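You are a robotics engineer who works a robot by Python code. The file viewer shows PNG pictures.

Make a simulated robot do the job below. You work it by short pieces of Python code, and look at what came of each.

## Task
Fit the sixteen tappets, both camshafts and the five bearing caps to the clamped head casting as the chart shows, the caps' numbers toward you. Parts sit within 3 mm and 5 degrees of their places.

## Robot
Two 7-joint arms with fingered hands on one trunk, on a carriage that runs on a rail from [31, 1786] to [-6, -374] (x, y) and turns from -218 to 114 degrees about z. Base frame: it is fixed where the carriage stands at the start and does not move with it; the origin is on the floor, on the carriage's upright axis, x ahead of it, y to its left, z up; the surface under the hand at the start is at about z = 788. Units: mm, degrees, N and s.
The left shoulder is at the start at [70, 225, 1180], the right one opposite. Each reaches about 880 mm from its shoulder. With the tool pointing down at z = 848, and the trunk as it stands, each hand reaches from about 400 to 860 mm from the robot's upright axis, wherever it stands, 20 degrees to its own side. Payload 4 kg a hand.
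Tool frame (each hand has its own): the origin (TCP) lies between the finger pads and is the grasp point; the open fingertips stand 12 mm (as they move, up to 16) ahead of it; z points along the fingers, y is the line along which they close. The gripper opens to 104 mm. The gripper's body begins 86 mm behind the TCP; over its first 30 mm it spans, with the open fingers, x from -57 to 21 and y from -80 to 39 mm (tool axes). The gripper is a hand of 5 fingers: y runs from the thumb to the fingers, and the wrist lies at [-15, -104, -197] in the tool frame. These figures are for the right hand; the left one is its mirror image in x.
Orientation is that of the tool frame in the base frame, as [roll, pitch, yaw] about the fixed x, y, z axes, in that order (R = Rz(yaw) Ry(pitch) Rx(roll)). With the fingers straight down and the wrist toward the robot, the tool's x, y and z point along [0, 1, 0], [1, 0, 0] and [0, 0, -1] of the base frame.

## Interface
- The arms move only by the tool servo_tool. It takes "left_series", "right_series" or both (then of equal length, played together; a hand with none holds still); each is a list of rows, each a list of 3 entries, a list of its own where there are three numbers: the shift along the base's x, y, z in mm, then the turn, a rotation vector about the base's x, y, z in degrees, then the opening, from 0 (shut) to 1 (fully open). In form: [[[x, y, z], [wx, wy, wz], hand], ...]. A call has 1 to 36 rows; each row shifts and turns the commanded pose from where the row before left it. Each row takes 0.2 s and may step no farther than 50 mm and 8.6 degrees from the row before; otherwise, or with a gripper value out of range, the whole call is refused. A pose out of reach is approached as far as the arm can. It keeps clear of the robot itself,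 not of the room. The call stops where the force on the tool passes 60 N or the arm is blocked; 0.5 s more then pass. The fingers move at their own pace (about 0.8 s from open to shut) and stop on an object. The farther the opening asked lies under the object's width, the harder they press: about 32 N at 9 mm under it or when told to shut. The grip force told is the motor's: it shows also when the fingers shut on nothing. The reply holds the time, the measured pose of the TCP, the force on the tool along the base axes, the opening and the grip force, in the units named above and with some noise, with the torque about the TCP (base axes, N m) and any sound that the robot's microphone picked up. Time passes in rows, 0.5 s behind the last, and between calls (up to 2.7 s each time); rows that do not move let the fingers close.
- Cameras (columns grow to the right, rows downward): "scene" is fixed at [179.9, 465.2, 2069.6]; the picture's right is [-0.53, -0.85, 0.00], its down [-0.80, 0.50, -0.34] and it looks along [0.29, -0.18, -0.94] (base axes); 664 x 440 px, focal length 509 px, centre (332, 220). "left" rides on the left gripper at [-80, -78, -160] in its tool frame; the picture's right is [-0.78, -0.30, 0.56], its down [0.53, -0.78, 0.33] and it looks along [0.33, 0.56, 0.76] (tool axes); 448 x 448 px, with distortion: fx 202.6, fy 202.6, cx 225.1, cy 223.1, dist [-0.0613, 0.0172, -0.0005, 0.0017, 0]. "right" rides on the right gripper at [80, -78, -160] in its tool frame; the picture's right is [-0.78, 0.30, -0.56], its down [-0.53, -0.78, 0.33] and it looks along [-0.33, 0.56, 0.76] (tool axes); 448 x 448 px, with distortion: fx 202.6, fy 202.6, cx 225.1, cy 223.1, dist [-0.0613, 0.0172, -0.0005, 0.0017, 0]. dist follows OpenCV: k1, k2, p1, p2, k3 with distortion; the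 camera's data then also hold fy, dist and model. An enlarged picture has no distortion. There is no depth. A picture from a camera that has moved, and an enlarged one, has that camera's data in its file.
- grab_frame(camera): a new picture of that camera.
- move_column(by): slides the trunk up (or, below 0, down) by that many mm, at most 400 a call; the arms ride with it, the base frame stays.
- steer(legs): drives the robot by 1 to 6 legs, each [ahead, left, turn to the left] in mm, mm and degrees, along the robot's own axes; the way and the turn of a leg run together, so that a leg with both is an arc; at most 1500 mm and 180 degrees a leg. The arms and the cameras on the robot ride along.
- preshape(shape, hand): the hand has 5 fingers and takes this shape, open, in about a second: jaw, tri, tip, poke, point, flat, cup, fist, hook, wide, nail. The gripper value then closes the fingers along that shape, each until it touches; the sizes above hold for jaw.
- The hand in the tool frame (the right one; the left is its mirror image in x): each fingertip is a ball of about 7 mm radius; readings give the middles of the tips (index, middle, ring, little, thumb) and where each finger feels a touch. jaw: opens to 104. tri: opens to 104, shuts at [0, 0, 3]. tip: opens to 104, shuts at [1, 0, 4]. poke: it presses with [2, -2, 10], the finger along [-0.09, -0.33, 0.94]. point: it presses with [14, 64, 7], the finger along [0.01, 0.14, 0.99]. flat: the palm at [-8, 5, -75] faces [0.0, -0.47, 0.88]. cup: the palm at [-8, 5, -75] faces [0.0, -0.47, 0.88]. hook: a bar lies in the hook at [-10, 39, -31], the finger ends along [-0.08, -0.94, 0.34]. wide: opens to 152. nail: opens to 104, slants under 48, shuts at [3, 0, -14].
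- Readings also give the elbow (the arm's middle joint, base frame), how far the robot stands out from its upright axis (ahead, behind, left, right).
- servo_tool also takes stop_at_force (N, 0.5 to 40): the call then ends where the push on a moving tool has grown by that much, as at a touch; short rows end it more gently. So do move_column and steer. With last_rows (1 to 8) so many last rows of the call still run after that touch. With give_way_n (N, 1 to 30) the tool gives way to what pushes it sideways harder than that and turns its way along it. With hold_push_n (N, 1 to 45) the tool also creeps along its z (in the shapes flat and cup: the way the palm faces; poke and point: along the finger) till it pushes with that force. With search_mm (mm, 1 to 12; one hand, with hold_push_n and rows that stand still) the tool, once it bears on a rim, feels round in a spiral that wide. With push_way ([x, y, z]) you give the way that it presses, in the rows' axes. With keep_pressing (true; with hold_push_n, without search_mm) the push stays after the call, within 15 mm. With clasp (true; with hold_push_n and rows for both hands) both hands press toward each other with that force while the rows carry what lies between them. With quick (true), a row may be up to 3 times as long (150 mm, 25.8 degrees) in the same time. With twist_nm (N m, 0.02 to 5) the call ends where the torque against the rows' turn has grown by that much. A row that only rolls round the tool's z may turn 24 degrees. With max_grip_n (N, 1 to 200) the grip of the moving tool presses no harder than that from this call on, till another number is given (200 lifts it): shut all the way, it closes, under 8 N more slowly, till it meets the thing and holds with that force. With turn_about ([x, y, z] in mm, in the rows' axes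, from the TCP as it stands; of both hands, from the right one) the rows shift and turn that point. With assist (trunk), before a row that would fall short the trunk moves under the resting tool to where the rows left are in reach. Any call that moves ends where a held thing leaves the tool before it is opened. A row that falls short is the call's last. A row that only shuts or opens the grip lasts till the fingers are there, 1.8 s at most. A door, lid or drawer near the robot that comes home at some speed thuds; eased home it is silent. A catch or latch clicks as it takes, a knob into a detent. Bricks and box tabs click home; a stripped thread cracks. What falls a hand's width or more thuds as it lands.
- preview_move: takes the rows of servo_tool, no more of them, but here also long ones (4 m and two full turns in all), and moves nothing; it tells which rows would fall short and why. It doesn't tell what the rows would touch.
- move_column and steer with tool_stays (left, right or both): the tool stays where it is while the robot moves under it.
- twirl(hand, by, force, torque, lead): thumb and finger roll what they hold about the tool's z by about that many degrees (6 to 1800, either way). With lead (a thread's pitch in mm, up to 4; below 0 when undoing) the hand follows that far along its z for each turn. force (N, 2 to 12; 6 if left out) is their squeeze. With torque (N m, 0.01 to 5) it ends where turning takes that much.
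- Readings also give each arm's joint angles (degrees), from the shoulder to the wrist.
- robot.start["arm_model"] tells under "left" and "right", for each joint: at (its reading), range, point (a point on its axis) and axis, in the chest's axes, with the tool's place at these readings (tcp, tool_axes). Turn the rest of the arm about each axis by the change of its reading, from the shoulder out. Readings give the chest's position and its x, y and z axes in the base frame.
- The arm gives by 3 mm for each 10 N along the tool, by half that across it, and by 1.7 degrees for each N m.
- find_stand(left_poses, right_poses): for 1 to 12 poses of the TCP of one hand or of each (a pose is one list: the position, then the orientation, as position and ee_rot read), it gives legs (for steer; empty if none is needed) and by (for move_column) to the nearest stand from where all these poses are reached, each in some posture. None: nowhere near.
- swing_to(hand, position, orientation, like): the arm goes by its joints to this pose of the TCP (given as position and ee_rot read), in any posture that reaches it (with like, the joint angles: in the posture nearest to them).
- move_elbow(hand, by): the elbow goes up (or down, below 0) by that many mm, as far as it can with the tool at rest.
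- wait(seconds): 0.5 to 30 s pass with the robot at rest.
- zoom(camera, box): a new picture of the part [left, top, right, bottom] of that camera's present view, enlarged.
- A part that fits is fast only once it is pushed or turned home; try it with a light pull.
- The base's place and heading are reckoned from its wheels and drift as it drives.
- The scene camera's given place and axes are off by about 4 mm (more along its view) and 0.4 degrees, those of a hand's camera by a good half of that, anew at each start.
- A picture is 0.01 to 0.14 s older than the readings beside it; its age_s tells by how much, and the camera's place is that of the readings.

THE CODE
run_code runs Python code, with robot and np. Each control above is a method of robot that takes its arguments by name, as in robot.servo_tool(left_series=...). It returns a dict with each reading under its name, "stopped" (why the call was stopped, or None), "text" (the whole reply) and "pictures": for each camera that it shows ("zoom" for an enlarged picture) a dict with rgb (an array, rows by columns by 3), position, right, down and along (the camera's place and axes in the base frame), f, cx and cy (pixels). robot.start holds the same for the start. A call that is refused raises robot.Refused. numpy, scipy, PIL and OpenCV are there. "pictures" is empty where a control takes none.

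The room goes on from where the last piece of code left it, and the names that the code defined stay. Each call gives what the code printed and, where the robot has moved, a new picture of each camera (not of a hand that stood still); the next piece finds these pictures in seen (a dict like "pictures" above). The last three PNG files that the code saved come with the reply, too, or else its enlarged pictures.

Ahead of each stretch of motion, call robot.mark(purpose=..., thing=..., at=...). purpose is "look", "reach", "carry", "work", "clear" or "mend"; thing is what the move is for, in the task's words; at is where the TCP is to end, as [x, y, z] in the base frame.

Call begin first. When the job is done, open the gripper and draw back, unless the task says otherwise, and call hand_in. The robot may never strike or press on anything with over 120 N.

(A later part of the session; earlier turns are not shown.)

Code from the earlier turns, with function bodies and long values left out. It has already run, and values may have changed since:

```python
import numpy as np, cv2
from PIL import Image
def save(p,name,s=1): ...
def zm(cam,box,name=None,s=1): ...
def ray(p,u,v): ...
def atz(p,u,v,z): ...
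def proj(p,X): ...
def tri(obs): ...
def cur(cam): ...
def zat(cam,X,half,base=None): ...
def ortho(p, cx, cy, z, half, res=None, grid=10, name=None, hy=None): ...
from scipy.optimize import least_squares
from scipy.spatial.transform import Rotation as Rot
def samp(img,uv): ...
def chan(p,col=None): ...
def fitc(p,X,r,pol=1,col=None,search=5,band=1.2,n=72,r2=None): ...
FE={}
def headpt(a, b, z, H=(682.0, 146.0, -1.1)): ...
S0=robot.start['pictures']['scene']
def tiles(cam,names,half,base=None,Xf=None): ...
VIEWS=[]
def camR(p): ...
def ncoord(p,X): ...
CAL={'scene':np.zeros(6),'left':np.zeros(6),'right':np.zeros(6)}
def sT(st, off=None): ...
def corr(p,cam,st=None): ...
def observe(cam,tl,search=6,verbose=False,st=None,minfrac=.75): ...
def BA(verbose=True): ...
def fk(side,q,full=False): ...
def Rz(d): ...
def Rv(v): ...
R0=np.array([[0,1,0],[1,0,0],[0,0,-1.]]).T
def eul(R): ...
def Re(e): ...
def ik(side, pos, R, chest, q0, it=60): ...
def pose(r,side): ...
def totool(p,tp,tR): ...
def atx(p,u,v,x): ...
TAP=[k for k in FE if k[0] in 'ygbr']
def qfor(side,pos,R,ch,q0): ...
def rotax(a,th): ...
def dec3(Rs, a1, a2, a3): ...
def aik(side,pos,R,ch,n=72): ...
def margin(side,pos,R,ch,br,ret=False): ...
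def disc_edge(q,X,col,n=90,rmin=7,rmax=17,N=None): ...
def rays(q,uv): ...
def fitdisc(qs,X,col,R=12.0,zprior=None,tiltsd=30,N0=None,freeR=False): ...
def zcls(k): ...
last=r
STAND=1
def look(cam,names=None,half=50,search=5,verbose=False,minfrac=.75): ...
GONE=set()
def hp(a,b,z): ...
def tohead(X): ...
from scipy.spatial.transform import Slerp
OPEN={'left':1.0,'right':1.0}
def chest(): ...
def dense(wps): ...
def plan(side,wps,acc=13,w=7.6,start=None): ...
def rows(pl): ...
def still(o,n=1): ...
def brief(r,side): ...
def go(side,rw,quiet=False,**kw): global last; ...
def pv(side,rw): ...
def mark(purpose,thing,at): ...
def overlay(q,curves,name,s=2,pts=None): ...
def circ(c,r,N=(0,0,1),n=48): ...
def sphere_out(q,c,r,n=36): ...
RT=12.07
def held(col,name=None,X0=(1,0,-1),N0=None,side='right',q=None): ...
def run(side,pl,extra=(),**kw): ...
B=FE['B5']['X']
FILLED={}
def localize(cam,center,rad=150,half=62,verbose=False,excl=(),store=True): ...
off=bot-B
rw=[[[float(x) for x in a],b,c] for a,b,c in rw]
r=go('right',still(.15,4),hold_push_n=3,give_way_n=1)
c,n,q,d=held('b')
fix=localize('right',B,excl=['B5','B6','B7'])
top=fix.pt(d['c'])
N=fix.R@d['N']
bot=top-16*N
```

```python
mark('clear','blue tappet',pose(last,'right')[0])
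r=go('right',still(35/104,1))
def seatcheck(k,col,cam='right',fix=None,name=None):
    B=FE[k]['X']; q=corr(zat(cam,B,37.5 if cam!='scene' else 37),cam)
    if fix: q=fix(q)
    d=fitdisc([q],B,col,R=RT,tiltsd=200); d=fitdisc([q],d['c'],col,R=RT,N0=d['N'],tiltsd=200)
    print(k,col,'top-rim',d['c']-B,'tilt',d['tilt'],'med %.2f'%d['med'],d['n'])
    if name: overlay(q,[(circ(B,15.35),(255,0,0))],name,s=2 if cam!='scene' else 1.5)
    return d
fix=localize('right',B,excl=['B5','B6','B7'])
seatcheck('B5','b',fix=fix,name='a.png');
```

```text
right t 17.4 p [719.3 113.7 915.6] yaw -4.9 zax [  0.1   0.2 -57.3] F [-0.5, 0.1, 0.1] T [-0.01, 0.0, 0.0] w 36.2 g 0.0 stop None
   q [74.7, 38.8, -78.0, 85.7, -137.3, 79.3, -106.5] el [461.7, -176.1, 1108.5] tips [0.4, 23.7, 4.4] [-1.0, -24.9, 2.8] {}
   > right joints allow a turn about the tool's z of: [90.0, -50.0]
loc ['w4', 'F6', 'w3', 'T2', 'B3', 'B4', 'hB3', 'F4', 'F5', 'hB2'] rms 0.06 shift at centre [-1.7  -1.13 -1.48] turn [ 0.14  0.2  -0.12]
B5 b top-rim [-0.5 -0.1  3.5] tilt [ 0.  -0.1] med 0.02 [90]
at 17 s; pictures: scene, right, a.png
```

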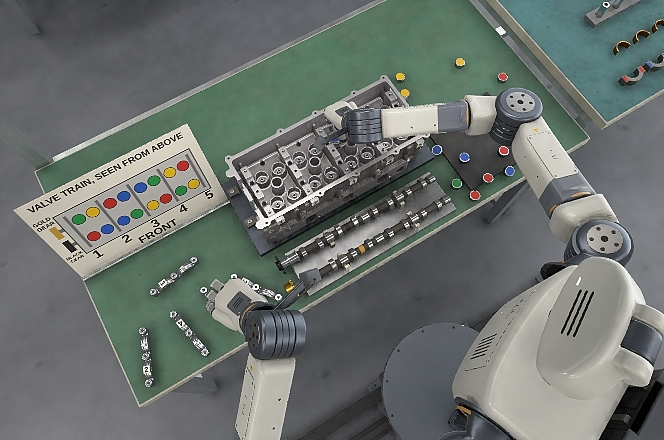

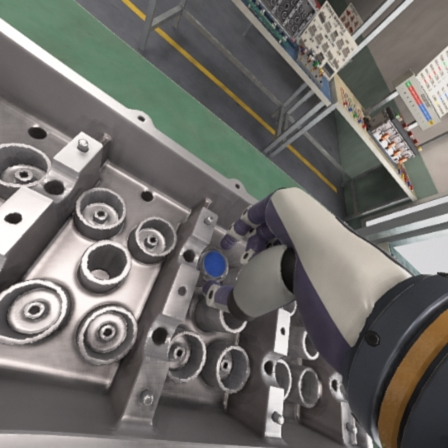

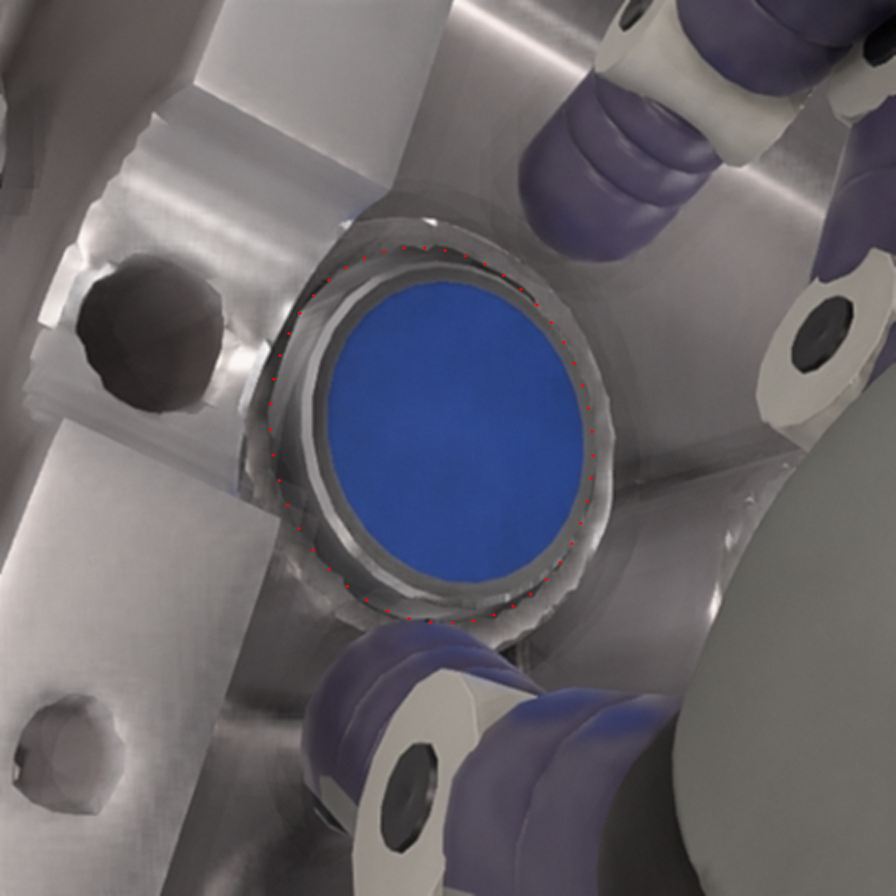

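```python
FILLED['B5']='b'
SHUT=.15
def Rtool(yaw,fwd=0,side=0):
    # fwd>0: hand leans toward the index side; side>0: toward the tool's +x
    return Rz(yaw)@Rv([0,fwd,0])@Rv([-side,0,0])@R0
def rowsof(*ds,o=SHUT): return [[[float(x) for x in d],[0,0,0],float(o)] for d in ds]
def reachable(side,rw):
    r=robot.preview_move(**{side+'_series':rw}); ok='every row is in reach' in r['text']
    if not ok: print(r['text'])
    return ok
def fetch(k,Rp,N=None,zc=990,hov=11,o=43,via=None,dry=False):
    X=FE[k]['X']; p0,Rc=pose(last,'right'); up=-Rp[:,2]
    Hh=X+up*hov
    ex=Hh+up*((zc-25-Hh[2])/up[2]); ex[1]=min(ex[1],max(Hh[1],-135))
    w=[dict(p=p0-Rc[:,2]*(zc+8-p0[2]),R=Rc,b=35)]+(via or [dict(p=[ex[0],ex[1],zc],R=Rp,o=o/104,b=min(110,max(40,-ex[1]-100)))])+[dict(p=Hh+up*35,R=Rp,o=o/104,b=15),dict(p=Hh,v=25)]
    pl=plan('right',w)
    if not reachable('right',rows(pl)) or dry: return pl
    mark('reach',NAME[k[0]]+' tappet',Hh); run('right',pl); return None
NAME={'r':'red','g':'green','b':'blue','y':'yellow'}
def grip(k,N=None,want=(0.2,0,-0.6),name='a.png'):
    tp,tR=pose(last,'right'); X=FE[k]['X']; N=np.array([0,0,1.]) if N is None else N
    q=corr(zat('right',X,37.5),'right')
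    d=fitdisc([q],X,k[0],R=RT,N0=N,tiltsd=200); d=fitdisc([q],d['c'],k[0],R=RT,N0=d['N'],tiltsd=200)
    # same picture gives camera and tool: use the fixed mount
    Rt=camR(q)@MOUNT['right'][1].T; c=MOUNT['right'][0]+Rt.T@(d['c']-q['position'])
    dl=Rt@(c-np.array(want)); print('see',k,'c',c,'world-map',d['c']-X,'tilt',d['tilt'],'med %.2f'%d['med'],d['n'],'move',dl)
    assert d['med']<.1 and np.linalg.norm(d['c']-X)<7
    ax=Rt[:,2]; a=dl@ax; lat=dl-a*ax; o=OPEN['right']
    mark('reach',NAME[k[0]]+' tappet',tp+dl)
    r=go('right',rowsof(lat*.7+ax*a*.45,lat*.3+ax*a*.4,ax*a*.15,o=o)+still(SHUT),max_grip_n=12)
    GONE.add(k); c,n=inhand(k[0],name); assert 22<r['right_grip_width']<29; return c,n
def mount(side):
    sx=1 if side=='right' else -1
    R=np.array([[-.7771,sx*.2950,-sx*.5560],[-sx*.5337,-.7776,.3325],[-sx*.3343,.5552,.7616]]).T
    U,_,Vt=np.linalg.svd(R); R=U@Vt; c=CAL[side]
    return np.array([sx*80,-78,-160.])+R@c[:3],R@Rv(c[3:])
def inhand(col,name=None,fix=None,ret=False):
    tp,tR=pose(last,'right'); q=corr(robot.zoom(camera='right',box=[178,225,253,300])['pictures']['zoom'],'right')
    if fix: q=fix(q)
    Rt=camR(q)@MOUNT['right'][1].T; tp=q['position']-Rt@MOUNT['right'][0]
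    d=fitdisc([q],tp+Rt@[1,0,-1],col,R=RT,N0=-Rt[:,2],tiltsd=200); d=fitdisc([q],d['c'],col,R=RT,N0=d['N'],tiltsd=200)
    c=Rt.T@(d['c']-tp); n=Rt.T@d['N']; print('in hand',c,'tilt',np.degrees(n[:2]),'med %.2f'%d['med'])
    if name: overlay(q,[(circ(d['c'],RT,d['N']),(255,255,255))]+([(circ(ret,15.35),(255,0,0))] if ret is not False else []),name,s=1.5)
    return (c,n) if ret is False else (d['c'],d['N'])
# check the nominal mount against the readings so far
for s in('right','left'):
    p=robot.start['pictures'][s]; R=Re(robot.start[s+'_ee_rot']); print(s,R.T@(p['position']-robot.start[s+'_position'])); print((R.T@camR(p)).T*1000)
MOUNT={s:mount(s) for s in('left','right')}; print(MOUNT['right'][0],MOUNT['right'][1].T*1000)
p=cur('right'); R=Re(last['right_ee_rot']); print(R.T@(p['position']-last['right_position']))
print(atz(corr(S0,'scene'),490,20,790),atz(corr(S0,'scene'),588,140,790))
pl=fetch('y4',Rtool(-15),dry=True); print(pl['P'])
```

```text
right [  79.5  -77.3 -161.8]
[[-776.3  295.4 -556.9]
 [-534.  -777.7  331.8]
 [-335.1  555.   761.4]]
left [ -81.2  -78.9 -159.8]
[[-777.6 -294.5  555.5]
 [ 532.1 -778.9  331.9]
 [ 334.9  553.7  762.4]]
[  80.1  -77.1 -160.5] [[-773.3  298.1 -559.6]
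 [-538.7 -774.4  331.9]
 [-334.4  558.1  759.4]]
[  81.6  -75.  -161.9]
[ 868.  -548.1  790. ] [ 388.1 -523.2  790. ]
[[ 719.3  113.7  915.6]
 [ 719.3  113.7  927.4]
 [ 719.2  113.6  951.3]
 [ 717.4  107.6  986.1]
 [ 706.1   68.5  997.2]
 [ 693.8   25.9  996.5]
 [ 681.5  -16.7  995.7]
 [ 669.2  -59.2  995. ]
 [ 656.8 -101.8  994.3]
 [ 644.5 -144.4  993.5]
 [ 632.2 -187.   992.8]
 [ 619.9 -229.5  992. ]
 [ 607.5 -272.1  991.3]
 [ 595.4 -314.   984.9]
 [ 587.1 -342.6  953.9]
 [ 585.7 -347.5  910.2]
 [ 585.7 -347.5  873.2]
 [ 585.7 -347.5  847.2]
 [ 585.7 -347.5  826.6]
 [ 585.7 -347.5  817.6]]
at 17 s; pictures: scene
```

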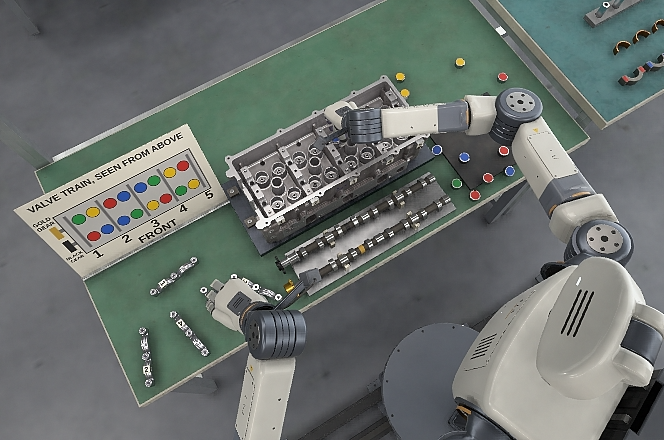

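```python
def outside(Pxy,m=50):
    a,b,_=tohead([Pxy[0],Pxy[1],0]); return a<-95-m or b<-230-m
def exitpt(Bp,Tp):
    for s in np.linspace(0,1,101):
        q=Bp[:2]+s*(Tp[:2]-Bp[:2])
        if outside(q): return q,s
    return Tp[:2].copy(),1.
def slerp(Ra,Rb,s): return Slerp([0,1],Rot.from_matrix([Ra,Rb]))(s).as_matrix()
def fetch(k,Rp,zc=990,hov=11,o=43,dry=False,lift=45):
    X=FE[k]['X']; p0,Rc=pose(last,'right'); up=-Rp[:,2]; Hh=X+up*hov; C=Hh+up*lift
    A=p0-Rc[:,2]*(zc+5-p0[2]); e,s=exitpt(A,C); s2=np.linalg.norm(e-A[:2])/(np.linalg.norm(e-A[:2])+np.linalg.norm(np.r_[e,zc]-C)*.6)
    w=[dict(p=A,R=Rc,b=35),dict(p=np.r_[e,zc],R=slerp(Rc,Rp,s2 if s<.9 else 1),o=o/104,b=45),dict(p=C,R=Rp,o=o/104,b=30),dict(p=Hh,v=25)]
    pl=plan('right',w)
    if not reachable('right',rows(pl)) or dry: return pl
    mark('reach',NAME[k[0]]+' tappet',Hh); run('right',pl); return None
def carry(k,col,c,n,Rb,zc=992,hov=7,dry=False,lift=45):
    B=FE[k]['X']; p0,Rc=pose(last,'right'); up=-Rb[:,2]
    H=B+[0,0,hov]-Rb@(c-16*n); A=H+up*(zc+5-H[2]); C=p0-Rc[:,2]*lift
    e,s=exitpt(A,C); s2=np.linalg.norm(e-A[:2])/(np.linalg.norm(e-A[:2])+np.linalg.norm(np.r_[e,zc]-C)*.6)
    w=[dict(p=C,R=Rc,b=30),dict(p=np.r_[e,zc],R=slerp(Rb,Rc,s2 if s<.9 else 1),b=45),dict(p=A,R=Rb,b=32),dict(p=H,R=Rb,v=25)]
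    pl=plan('right',w)
    if not reachable('right',rows(pl)) or dry: return pl
    mark('carry',NAME[col]+' tappet',H); run('right',pl); return None
def offset(k,col,name=None):
    B=FE[k]['X']; ex=[k]
    fix=localize('right',B,rad=135,excl=ex,store=False); top,N=inhand(col,name,fix=fix,ret=B); off=top-16*N-B
    print('bottom - bore',off,'tilt',np.degrees(N[:2])); return off,N
def insert(k,col,depth=4.5,rel=34,z1=1.0):
    off,N=offset(k,col); assert np.hypot(*off[:2])<6 and 2<off[2]<14
    tp=pose(last,'right')[0]; mark('carry',NAME[col]+' tappet',tp-off+[0,0,-depth])
    dz=z1-off[2]; l=np.r_[-off[:2],0]
    r=go('right',rowsof(l*.7+[0,0,dz*.5],l*.3+[0,0,dz*.5]),quiet=True)
    off,N=offset(k,col); assert np.hypot(*off[:2])<2.5
    l=np.r_[-off[:2],0]
    r=go('right',rowsof(l,[0,0,0],[0,0,0],[0,0,0]),hold_push_n=3,give_way_n=1.5,push_way=[0,0,-1])
    off,N=offset(k,col,'a.png')
    if off[2]>-3: print('NOT IN'); return False
    return release(k,col,rel)
def release(k,col,rel=34):
    mark('clear',NAME[col]+' tappet',pose(last,'right')[0]); go('right',still(rel/104,1),quiet=True)
    fix=localize('right',FE[k]['X'],rad=135,excl=[k],store=False); d=seatcheck(k,col,fix=fix,name='b.png')
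    ok=abs(d['c'][2]-FE[k]['X'][2]-3.3)<1.5 and np.abs(d['tilt']).max()<2; print('SEATED' if ok else 'CHECK',last['right_contact_force'])
    if ok: FILLED[k]=col
    return ok
pl=fetch('y4',Rtool(-15)); assert pl is None
c,n=grip('y4')
```

```text
right t 21.2 p [ 591.  -347.6  816.5] yaw -15.0 zax [ -0.1   0.1 -57.3] F [0.0, -1.2, -0.4] T [0.01, 0.0, 0.0] w 43.4 g 0.0 stop None
   q [58.2, 99.2, -92.4, 99.6, -132.3, 31.2, -113.1] el [230.1, -409.8, 1195.3] tips [0.7, 28.2, 3.4] [0.1, -29.5, 2.4] {}
   > right joints allow a turn about the tool's z of: [320.0, -10.0]
   err [ 5.3 -0.  -1.1] [ 0.1  0.1 -0. ] 17 rows
Traceback (most recent call last):
  File "code33", line 46, in <module>
    c,n=grip('y4')
        ~~~~^^^^^^
  File "code32", line 23, in grip
    d=fitdisc([q],X,k[0],R=RT,N0=N,tiltsd=200); d=fitdisc([q],d['c'],k[0],R=RT,N0=d['N'],tiltsd=200)
  File "code16", line 18, in fitdisc
    E=[(q['position'],rays(q,disc_edge(q,X,col,N=N0))) for q in qs]
                      ~~~~^^^^^^^^^^^^^^^^^^^^^^^^^^^
  File "code16", line 15, in rays
    d=((uv[:,0]-q['cx'])/q['f'])[:,None]*q['right']+((uv[:,1]-q['cy'])/q['f'])[:,None]*q['down']+q['along']
        ~~^^^^^
IndexError: too many indices for array: array is 1-dimensional, but 2 were indexed
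at 21 s; pictures: scene, right, 201_zoom.png
```

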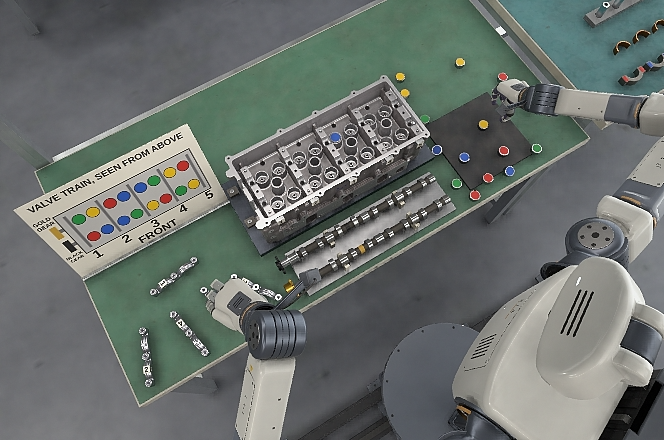

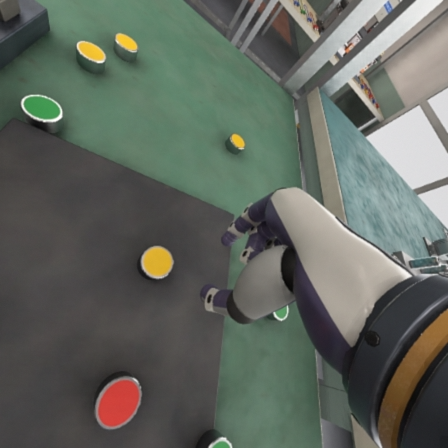

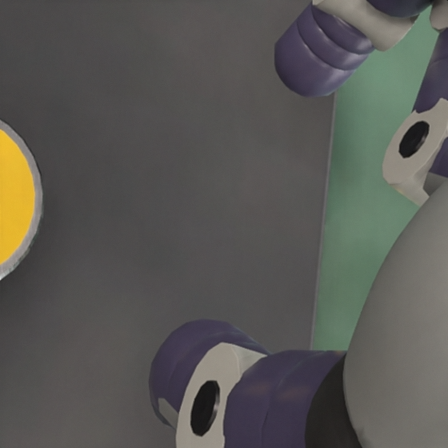

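```python
print(last['text'])
b=cur('right'); Rt=camR(corr(b,'right'))@MOUNT['right'][1].T; print('tcp from camera now',corr(b,'right')['position']-Rt@MOUNT['right'][0])
print('fk',Rz(chest()[3])@fk('right',last['right_joint angles'])[0]+chest()[:3])
FE['y4']['X']=atz(corr(b,'right'),157,262,806.6); print(FE['y4']['X'])
for v in VIEWS:
    if 'y4' in v['obs']: v['obs']['m_y4old']=v['obs'].pop('y4')
FE['m_y4old']=dict(X=np.array([585.7,-347.5,806.6]),r=12,pol=-1,col='y'); GONE.add('m_y4old')
for k in TAP:
    if k in GONE or k in('b2','b4'): continue
    q=corr(zat('scene',FE[k]['X'],37),'scene'); r_=fitc(q,FE[k]['X'],12,-1,k[0],search=8)
    print(k,None if r_ is None else (r_['c']-FE[k]['X'],round(float(r_['frac']),2)))
print(np.array([r_[0] for r_ in rows(plan('right',[dict(p=[600,-300,900])]))]))
Image.new('RGB',(8,8)).save('a.png')
```

```text
time: 21.2
left_position: [407.5, 504.3, 1115.4]
left_ee_rot: [-179.9, 0.0, 110.0]
left_contact_force: [0.4, 0.1, -0.1]
left_ft_torque: [0.0, 0.01, -0.01]
left_grip_width: 103.6
left_grasp_force: 0.1
left_shape: jaw
left_fingertips: [[-6.0, 57.0, 3.3], [10.5, 59.6, 4.1], [27.9, 59.9, 0.0], [43.3, 58.0, -19.1], [-0.1, -59.3, 2.0]]
left_joint angles: [74.9, 52.2, -44.8, 119.1, 64.2, -103.4, 51.6]
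left_elbow: [106.4, 662.2, 1132.3]
right_position: [591.3, -347.4, 816.5]
right_ee_rot: [-179.9, -0.1, 75.0]
right_contact_force: [0.0, -1.2, -0.4]
right_ft_torque: [0.01, 0.0, 0.0]
right_grip_width: 43.4
right_grasp_force: 0.0
right_shape: tip
right_fingertips: [[0.7, 28.2, 3.4], [-8.8, -4.0, -46.5], [-24.3, -7.6, -55.4], [-37.5, -8.7, -62.5], [0.1, -29.5, 2.4]]
right_joint angles: [58.2, 99.2, -92.4, 99.6, -132.3, 31.2, -113.1]
right_elbow: [230.1, -409.8, 1195.3]
right joints allow a turn about the tool's z of: [320.0, -10.0]
trunk travel left (down, up): [-673.0, 267.0]
robot x, y, heading: [2.5, 108.1, 19.6]
stands out: [795.0, 368.0, 1819.0, 700.0]
chest position: [1.9, 107.9, 1177.4]
chest axes: [[0.9404, 0.3401, -0.0002], [-0.3401, 0.9404, 0.0001], [0.0002, 0.0, 1.0]]
tcp from camera now [ 590.4 -348.4  819.9]
fk [ 590.8 -346.7  817.5]
[ 579.5 -293.9  806.6]
y1 (array([-0. , -0.1,  0. ]), 1.0)
y2 (array([0.1, 0. , 0. ]), 1.0)
y3 (array([-0., -0.,  0.]), 1.0)
y4 None
g1 (array([ 0., -0.,  0.]), 1.0)
g2 None
g3 (array([0., 0., 0.]), 1.0)
g4 (array([ 0., -0.,  0.]), 1.0)
b3 (array([-0., -0.,  0.]), 1.0)
r1 (array([-0. , -0.1,  0. ]), 1.0)
r2 (array([0., 0., 0.]), 1.0)
r3 (array([ 0., -0.,  0.]), 1.0)
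r4 (array([ 0., -0.,  0.]), 1.0)
[[ 1.1  5.8 10.2]
 [ 2.2 11.7 20.5]
 [ 2.9 15.3 26.9]
 [ 1.9 10.3 18. ]
 [ 0.8  4.4  7.8]]
at 22 s; pictures: a.png
```

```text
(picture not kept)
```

```python
def findtap(k,rad=90,z=None):
    b=corr(cur('right'),'right'); z=z or FE[k]['X'][2]
    I=chan(b,k[0]); rgb=b['rgb'].astype(float); R_,G_,B_=rgb[...,0],rgb[...,1],rgb[...,2]; s=rgb.sum(2)+1
    m={'r':(R_-G_)/s>.25,'g':((G_-R_)/s>.2)&((G_-B_)/s>.16),'b':(B_-R_)/s>.24,'y':((G_-B_)/s>.22)&(R_>G_)}[k[0]]
    nl,lab,st,cen=cv2.connectedComponentsWithStats(m.astype(np.uint8)); best=None
    for i in range(1,nl):
        if st[i,4]<40: continue
        X=atz(b,cen[i,0]+.5,cen[i,1]+.5,z); dd=np.linalg.norm(X-FE[k]['X'])
        if best is None or dd<best[0]: best=(dd,X)
    return best
print(findtap('y4'))
X=FE['y4']['X']=findtap('y4')[1]; p0,Rc=pose(last,'right'); Rp=Rtool(-15)
pl=plan('right',[dict(p=p0+[0,5,16],b=12,v=20),dict(p=X+[0,0,28],R=Rp,b=12,v=25),dict(p=X+[0,0,14],v=10)],acc=9)
mark('mend','yellow tappet',pl['P'][-1]); run('right',pl)
print(findtap('y4'))
c,n=grip('y4')
```

```text
(np.float64(10.736336972452257), array([ 578.8, -283.2,  806.6]))
right t 23.3 p [ 573.8 -284.4  822.2] yaw -14.9 zax [ -0.1   0.1 -57.3] F [-0.3, 0.4, -0.6] T [0.02, -0.01, 0.01] w 43.4 g 0.0 stop None
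   q [58.3, 98.2, -91.4, 110.5, -142.1, 40.8, -100.7] el [234.3, -408.2, 1190.9] tips [0.7, 28.2, 3.4] [0.1, -29.5, 2.4] {}
   > right joints allow a turn about the tool's z of: [310.0, -20.0]
   err [-5.  -1.2  1.6] [0.1 0.1 0.1] 6 rows
(np.float64(12.996410842934846), array([ 578.1, -270.2,  806.6]))
see y4 c [13.3 -0.1 14.9] world-map [-1.1 13.3  1.9] tilt [-0.1  0. ] med 0.02 [90] move [  3.2  12.7 -15.4]
Traceback (most recent call last):
  File "code35", line 16, in <module>
    c,n=grip('y4')
        ~~~~^^^^^^
  File "code32", line 27, in grip
    assert d['med']<.1 and np.linalg.norm(d['c']-X)<7
           ^^^^^^^^^^^^^^^^^^^^^^^^^^^^^^^^^^^^^^^^^^
AssertionError
at 23 s; pictures: scene, right, 235_zoom.png
```

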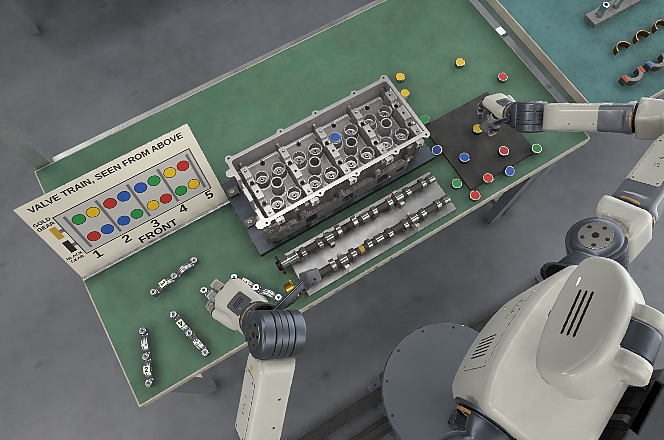

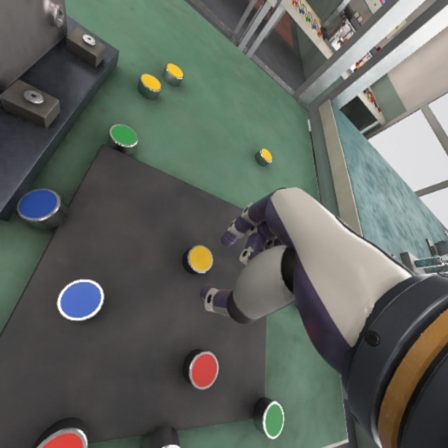

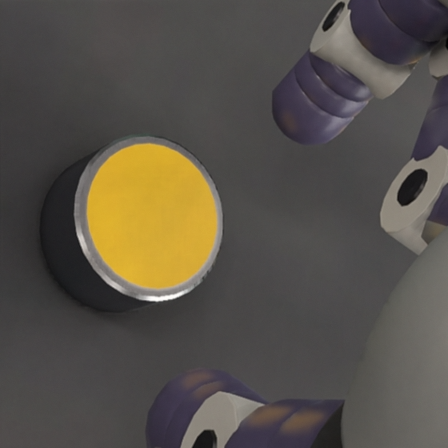

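```python
def seetap(k,N=None):
    X=findtap(k)[1]; N=np.array([0,0,1.]) if N is None else N
    q=corr(zat('right',X,37.5),'right')
    d=fitdisc([q],X,k[0],R=RT,N0=N,tiltsd=200); d=fitdisc([q],d['c'],k[0],R=RT,N0=d['N'],tiltsd=200)
    Rt=camR(q)@MOUNT['right'][1].T; c=MOUNT['right'][0]+Rt.T@(d['c']-q['position']); return c,Rt,d
c,Rt,d=seetap('y4'); print(c,d['c'],d['tilt'])
last=robot.wait(seconds=0.5); print(last['time'])
c,Rt,d=seetap('y4'); print(c,d['c'],d['tilt'])
```

```text
[13.3  0.  15.1] [ 577.8 -269.8  808.2] [-0.1 -0.1]
23.8
[13.2  0.  15.1] [ 578.  -269.9  808.1] [-0.1 -0. ]
at 24 s; pictures: scene, 239_zoom.png, 243_zoom.png
```

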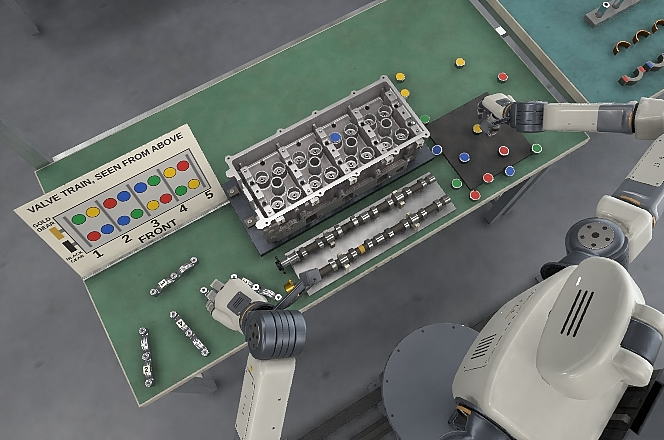

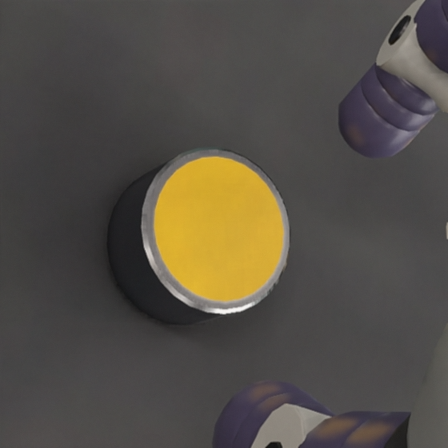

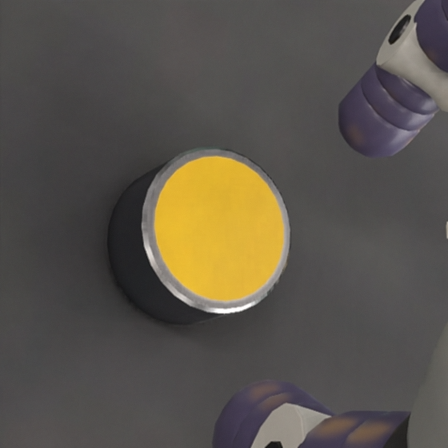

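```python
CMD={'right':[np.array([573.6,-283.6,821.9]),Rtool(-15)],'left':list(pose(last,'left'))}
def track(side,rw,r,resync):
    if resync: CMD[side]=[pose(r,side)[0],CMD[side][1] if resync=='p' else pose(r,side)[1]]; return
    Rs,_=sT(STAND); p,R=CMD[side]
    for a,b,_o in rw: p=p+Rs@np.array(a); R=Rv(Rs@np.array(b))@R
    CMD[side]=[p,R]
def go(side,rw,quiet=False,**kw):
    global last
    r=robot.servo_tool(**{side+'_series':rw},**kw); last=r; OPEN[side]=rw[-1][2]
    track(side,rw,r,bool(r['stopped']) or 'give_way_n' in kw or 'hold_push_n' in kw)
    if not quiet or r['stopped']: brief(r,side)
    else: print(side,'p',pose(r,side)[0],'e',pose(r,side)[0]-CMD[side][0],'F',r[side+'_contact_force'],'w',r[side+'_grip_width'])
    return r
_plan=plan
def plan(side,wps,acc=11,w=7.6,start=None): return _plan(side,wps,acc,w,start or CMD[side])
def lagcomp(side):
    e=pose(last,side)[0]-CMD[side][0]; return .7*np.sign(e)*np.maximum(np.abs(e)-1,0)
def grip(k,N=None,want=(0.2,0,-0.6),name='a.png',maxlat=8):
    c,Rt,d=seetap(k,N); dl=Rt@(c-np.array(want)); print('see',k,'c',c,'world-map',d['c']-FE[k]['X'],'tilt',d['tilt'],'med %.2f'%d['med'],d['n'],'move',dl)
    assert d['med']<.1 and np.hypot(*c[:2])<maxlat
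    dl=dl+lagcomp('right'); ax=Rt[:,2]; a=dl@ax; lat=dl-a*ax; o=OPEN['right']
    mark('reach',NAME[k[0]]+' tappet',CMD['right'][0]+dl)
    r=go('right',rowsof(lat*.6+ax*a*.3,lat*.4+ax*a*.4,ax*a*.3,o=o)+still(SHUT),max_grip_n=12)
    GONE.add(k); c,n=inhand(k[0],name); assert 22<r['right_grip_width']<29; return c,n
def fetch(k,Rp,zc=990,hov=14,o=44,dry=False,lift=45):
    X=FE[k]['X']; p0,Rc=CMD['right']; up=-Rp[:,2]; Hh=X+up*hov; C=Hh+up*lift
    A=p0-Rc[:,2]*(zc+5-p0[2]); e,s=exitpt(A,C); s2=np.linalg.norm(e-A[:2])/(np.linalg.norm(e-A[:2])+np.linalg.norm(np.r_[e,zc]-C)*.6)
    w=[dict(p=A,R=Rc,b=35),dict(p=np.r_[e,zc],R=slerp(Rc,Rp,s2 if s<.9 else 1),o=o/104,b=45),dict(p=C,R=Rp,o=o/104,b=30),dict(p=Hh,v=18)]
    pl=plan('right',w)
    if not reachable('right',rows(pl)) or dry: return pl
    mark('reach',NAME[k[0]]+' tappet',Hh); run('right',pl); return None
def carry(k,col,c,n,Rb,zc=992,hov=8,dry=False,lift=45):
    B=FE[k]['X']; p0,Rc=CMD['right']; up=-Rb[:,2]
    H=B+[0,0,hov]-Rb@(c-16*n); A=H+up*(zc+5-H[2]); C=p0-Rc[:,2]*lift
    e,s=exitpt(A,C); s2=np.linalg.norm(e-A[:2])/(np.linalg.norm(e-A[:2])+np.linalg.norm(np.r_[e,zc]-C)*.6)
    w=[dict(p=C,R=Rc,b=30),dict(p=np.r_[e,zc],R=slerp(Rb,Rc,s2 if s<.9 else 1),b=45),dict(p=A,R=Rb,b=30),dict(p=H,R=Rb,v=17)]
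    pl=plan('right',w)
    if not reachable('right',rows(pl)) or dry: return pl
    mark('carry',NAME[col]+' tappet',H); run('right',pl); return None
FE['y4']['X']=np.array([578,-270,806.6])
c,n=grip('y4',maxlat=15)
```

```text
see y4 c [13.2  0.  15.1] world-map [-0.   0.1  1.5] tilt [-0.1 -0. ] med 0.02 [90] move [  3.3  12.6 -15.7]
right t 25.9 p [ 578.6 -271.3  807.5] yaw -15.0 zax [ -0.1   0.1 -57.3] F [-0.1, 1.2, 0.9] T [-0.02, -0.01, 0.01] w 24.7 g 12.0 stop None
   q [57.5, 95.3, -92.2, 109.6, -145.3, 41.5, -97.0] el [249.3, -404.0, 1183.2] tips [0.0, 18.0, 4.4] [0.2, -19.7, 3.4] {'right_touch': [[1.0, 13.1, 4.4], None, None, None, [0.9, -14.3, 3.6]]}
   > right joints allow a turn about the tool's z of: [310.0, -20.0]
in hand [ 0.8 -1.6  0.5] tilt [ 0.7 -0.1] med 0.03
at 26 s; pictures: scene, right, a.png
```

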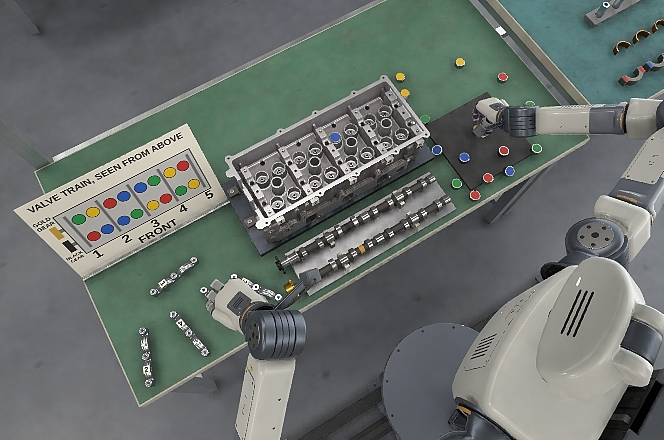

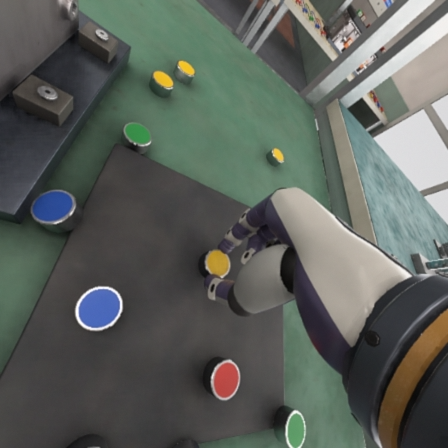

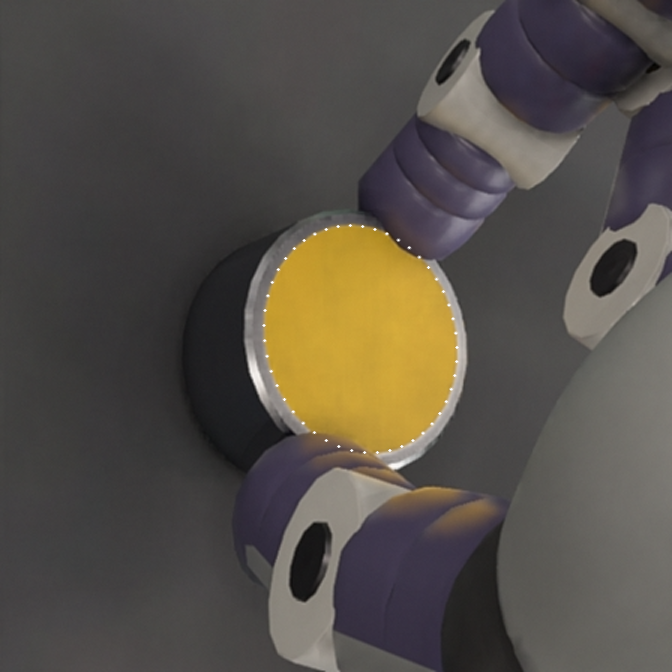

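```python
def insert(k,col,depth=4.5,rel=34,z1=1.0):
    off,N=offset(k,col); assert np.hypot(*off[:2])<6 and 2<off[2]<14
    tp=CMD['right'][0]; mark('carry',NAME[col]+' tappet',tp-off+[0,0,-depth])
    dz=z1-off[2]; l=np.r_[-off[:2],0]+lagcomp('right')
    r=go('right',rowsof(l*.7+[0,0,dz*.5],l*.3+[0,0,dz*.5]),quiet=True)
    off,N=offset(k,col); assert np.hypot(*off[:2])<2.5
    l=np.r_[-off[:2],0]
    r=go('right',rowsof(l,[0,0,0],[0,0,0],[0,0,0]),hold_push_n=3,give_way_n=1.5,push_way=[0,0,-1])
    off,N=offset(k,col,'a.png')
    if off[2]>-3: print('NOT IN'); return False
    return release(k,col,rel)
assert carry('B7','y',c,n,Rtool(-5)) is None
insert('B7','y')
```

```text
right t 29.6 p [720.1  10.5 933.7] yaw -5.2 zax [ -0.2  -0.1 -57.3] F [-0.5, 0.2, -1.2] T [-0.02, 0.02, 0.0] w 24.1 g 12.1 stop None
   q [74.3, 53.8, -76.2, 93.5, -132.8, 76.0, -112.7] el [429.6, -257.1, 1127.5] tips [0.0, 18.0, 4.4] [-0.2, -18.9, 2.4] {'right_touch': [[1.4, 13.3, 4.1], None, None, None, [1.6, -14.8, 4.6]]}
   > right joints allow a turn about the tool's z of: [120.0, -40.0]
   err [1.2 0.6 0.7] [-0.1  0.2 -0.2] 16 rows
loc ['w4', 'w5', 'T4', 'F7', 'F8', 'hB4', 'T3', 'B6', 'F6'] rms 0.08 shift at centre [-0.54 -0.74  0.06] turn [ 0.04  0.17 -0.01]
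in hand [ 0.9 -1.5  0.7] tilt [ 1.2 -1. ] med 0.03
bottom - bore [ 2.  -0.1  9.1] tilt [-0.6  1.4]
right p [719.2   9.6 926. ] e [ 2.2 -0.4  1.1] F [0.2, -0.3, -0.4] w 24.1
loc ['w4', 'w5', 'F7', 'F8', 'hB4', 'T3', 'B6', 'F6'] rms 0.06 shift at centre [-0.01 -0.54 -0.96] turn [ 0.08  0.08 -0.05]
in hand [ 0.9 -1.5  0.7] tilt [ 1.2 -1.1] med 0.03
bottom - bore [-0.1 -1.   1.1] tilt [-0.7  1.3]
right t 31.6 p [717.4  11.6 920.6] yaw -5.1 zax [ -0.2  -0.2 -57.3] F [1.1, -0.6, -0.1] T [-0.01, 0.02, -0.02] w 24.1 g 11.9 stop None
   q [73.1, 53.8, -76.7, 93.7, -133.8, 74.9, -111.7] el [428.5, -257.3, 1119.9] tips [0.0, 18.0, 4.4] [-0.2, -18.9, 2.4] {'right_touch': [[1.3, 14.2, 3.9], None, None, None, [0.9, -14.2, 4.0]]}
   > right joints allow a turn about the tool's z of: [120.0, -40.0]
loc ['w4', 'w5', 'F8', 'hB4', 'T3', 'B6', 'F6', 'F7'] rms 0.06 shift at centre [-1.56  0.2  -0.19] turn [ 0.22  0.19 -0.08]
in hand [ 0.7 -1.4  1. ] tilt [ 1.3 -1.2] med 0.03
bottom - bore [-0.4  0.  -3.6] tilt [-0.8  1.5]
right p [717.5  11.6 920.5] e [ 0.1 -0.  -0.1] F [0.6, 0.7, -0.5] w 35.4
loc ['w4', 'w5', 'F8', 'hB4', 'T3', 'B6', 'F6', 'F7'] rms 0.07 shift at centre [-1.44  0.29 -0.36] turn [ 0.27  0.2  -0.06]
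B7 y top-rim [ 0.2 -0.3  3.3] tilt [-0.1 -0.2] med 0.02 [90]
SEATED [0.6, 0.7, -0.5]
at 33 s; pictures: scene, right, a.png, b.png
```

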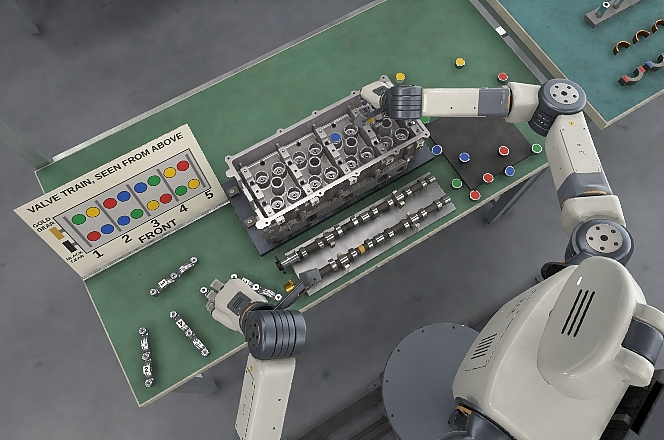

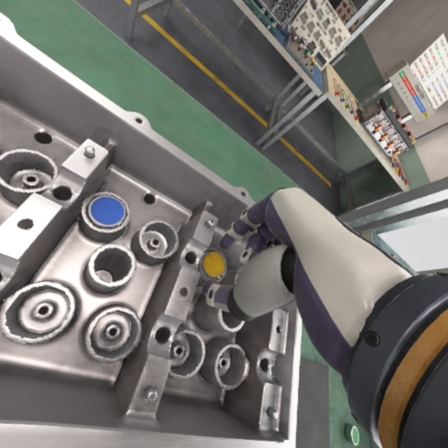

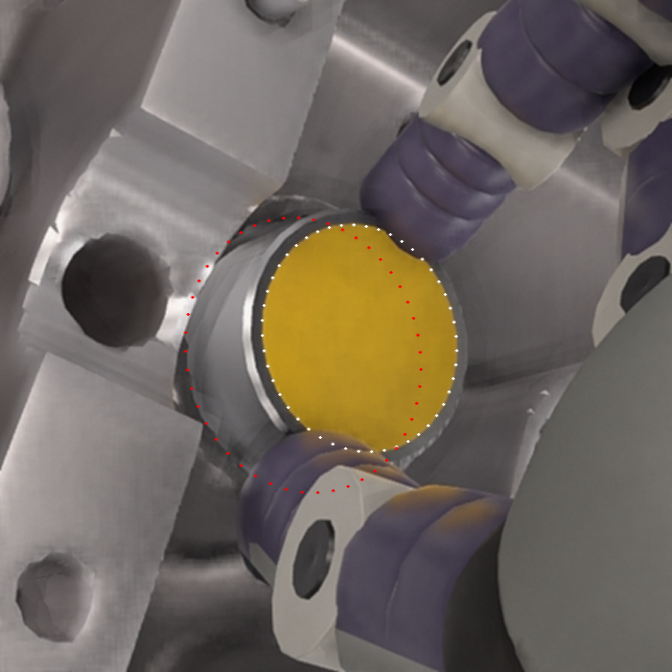

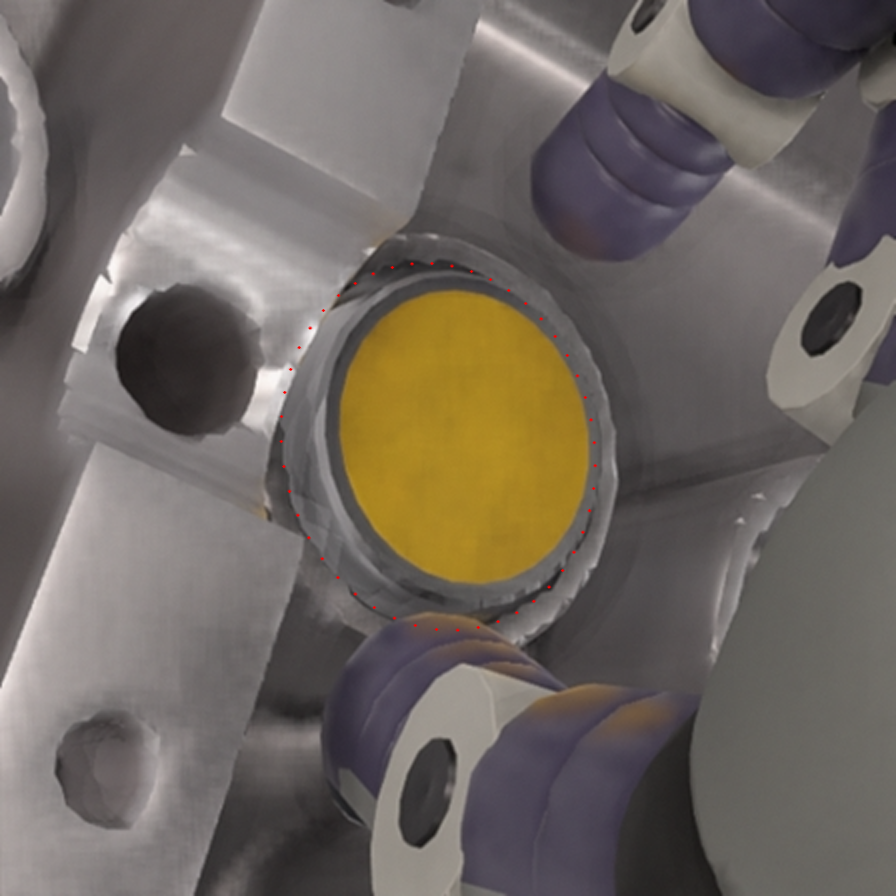

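```python
def cycle(k,bore,Rp,Rb,N=None,want=(0.2,-.3,-1.2),rel=34,**kw):
    assert CHART[bore]==k[0] and bore not in FILLED
    assert fetch(k,Rp,**kw) is None
    c,n=grip(k,N=N,want=want,name='c.png')
    assert carry(bore,k[0],c,n,Rb) is None
    return insert(bore,k[0],rel=rel)
CHART={**{'B%d'%(i+1):c for i,c in enumerate('gyrbbgyr')},**{'F%d'%(i+1):c for i,c in enumerate('rbbgyrgy')}}
cycle('r2','B8',Rtool(0),Rtool(5))
```

```text
right t 36.6 p [ 485.9 -290.8  822.8] yaw 0.2 zax [  0.    0.  -57.3] F [0.0, 0.4, 0.2] T [0.0, 0.01, -0.01] w 44.0 g 0.0 stop None
   q [69.5, 112.4, -109.4, 119.9, -147.0, 26.4, -114.8] el [154.8, -419.9, 1218.2] tips [-0.5, 29.9, 4.3] [-0.1, -28.8, 3.4] {}
   > right joints allow a turn about the tool's z of: [330.0, -20.0]
   err [ 1.9 -0.3  2.2] [ 0.  -0.   0.2] 16 rows
see r2 c [ 1.5 -2.1 15.1] world-map [-0.7  0.8  2. ] tilt [ 0.1 -0. ] med 0.01 [90] move [ -1.8   1.4 -16.3]
right t 38.6 p [ 482.5 -291.6  805.8] yaw 0.2 zax [  0.1   0.  -57.3] F [-0.5, 0.7, 0.5] T [0.02, 0.01, 0.01] w 26.2 g 12.1 stop None
   q [72.0, 111.1, -114.0, 118.7, -152.1, 25.9, -110.7] el [157.7, -421.2, 1202.5] tips [-0.6, 17.8, 3.2] [0.5, -19.5, 2.2] {'right_touch': [[1.0, 12.7, 2.4], None, None, None, [0.9, -14.5, 2.1]]}
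   > right joints allow a turn about the tool's z of: [330.0, -20.0]
in hand [ 1.4 -2.3 -1.6] tilt [0.6 0.4] med 0.02
right t 42.3 p [721.9 -37.7 933.4] yaw 5.0 zax [  0.3   0.3 -57.3] F [-1.0, 0.0, -0.5] T [0.0, 0.01, -0.03] w 25.8 g 11.9 stop None
   q [72.4, 62.5, -74.9, 94.7, -126.6, 64.9, -127.5] el [401.5, -299.1, 1130.9] tips [0.4, 16.5, 3.0] [0.5, -19.5, 2.2] {'right_touch': [[2.0, 13.6, 2.8], None, None, None, [0.7, -15.1, 1.9]]}
   > right joints allow a turn about the tool's z of: [140.0, -30.0]
   err [2.9 0.4 2.5] [ 0.3 -0.3 -0. ] 16 rows
loc ['w4', 'T4', 'F7', 'w5', 'B6', 'F8', 'hB4'] rms 0.05 shift at centre [-1.04 -1.35  0.01] turn [ 0.05  0.12 -0.08]
in hand [ 1.4 -2.3 -1.3] tilt [1.  0.6] med 0.03
bottom - bore [ 2.8  0.5 10.4] tilt [0.3 0.8]
right p [718.2 -38.  924.5] e [0.6 0.7 2. ] F [-1.1, 0.7, -0.9] w 25.8
loc ['w4', 'T4', 'F7', 'w5', 'B6', 'F8', 'hB4'] rms 0.05 shift at centre [-0.54 -0.74 -0.24] turn [0.01 0.08 0.02]
in hand [ 1.3 -2.1 -0.9] tilt [1.3 0.5] med 0.03
bottom - bore [-0.7 -1.6  0.2] tilt [0.1 1.1]
right t 44.2 p [719.1 -37.  918.6] yaw 5.0 zax [  0.3   0.2 -57.3] F [0.2, 0.0, 0.1] T [-0.01, -0.01, -0.03] w 25.7 g 12.1 stop None
   q [70.9, 62.6, -75.4, 95.0, -128.0, 63.5, -126.4] el [402.7, -298.5, 1129.0] tips [0.4, 16.5, 3.0] [0.5, -19.5, 2.2] {'right_touch': [[0.9, 13.2, 3.3], None, None, None, [0.2, -15.3, 2.0]]}
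   > right joints allow a turn about the tool's z of: [140.0, -30.0]
loc ['T4', 'F8', 'w4', 'hB4', 'B6', 'F7'] rms 0.05 shift at centre [-0.02  0.15  0.82] turn [ 0.16  0.03 -0.04]
in hand [ 1.3 -2.2 -0.9] tilt [1.  0.7] med 0.03
bottom - bore [-0.2  0.6 -4.8] tilt [0.3 0.8]
right p [719.1 -36.9 918.8] e [0.  0.1 0.2] F [0.3, 0.1, 0.2] w 35.1
loc ['T4', 'F8', 'w4', 'hB4', 'B6', 'F7'] rms 0.05 shift at centre [0.16 0.21 0.66] turn [ 0.15  0.04 -0.01]
B8 r top-rim [-0.4  0.3  3.8] tilt [ 0.1 -0.1] med 0.01 [90]
SEATED [0.3, 0.1, 0.2]
at 46 s; pictures: scene, right, c.png, a.png, b.png
```

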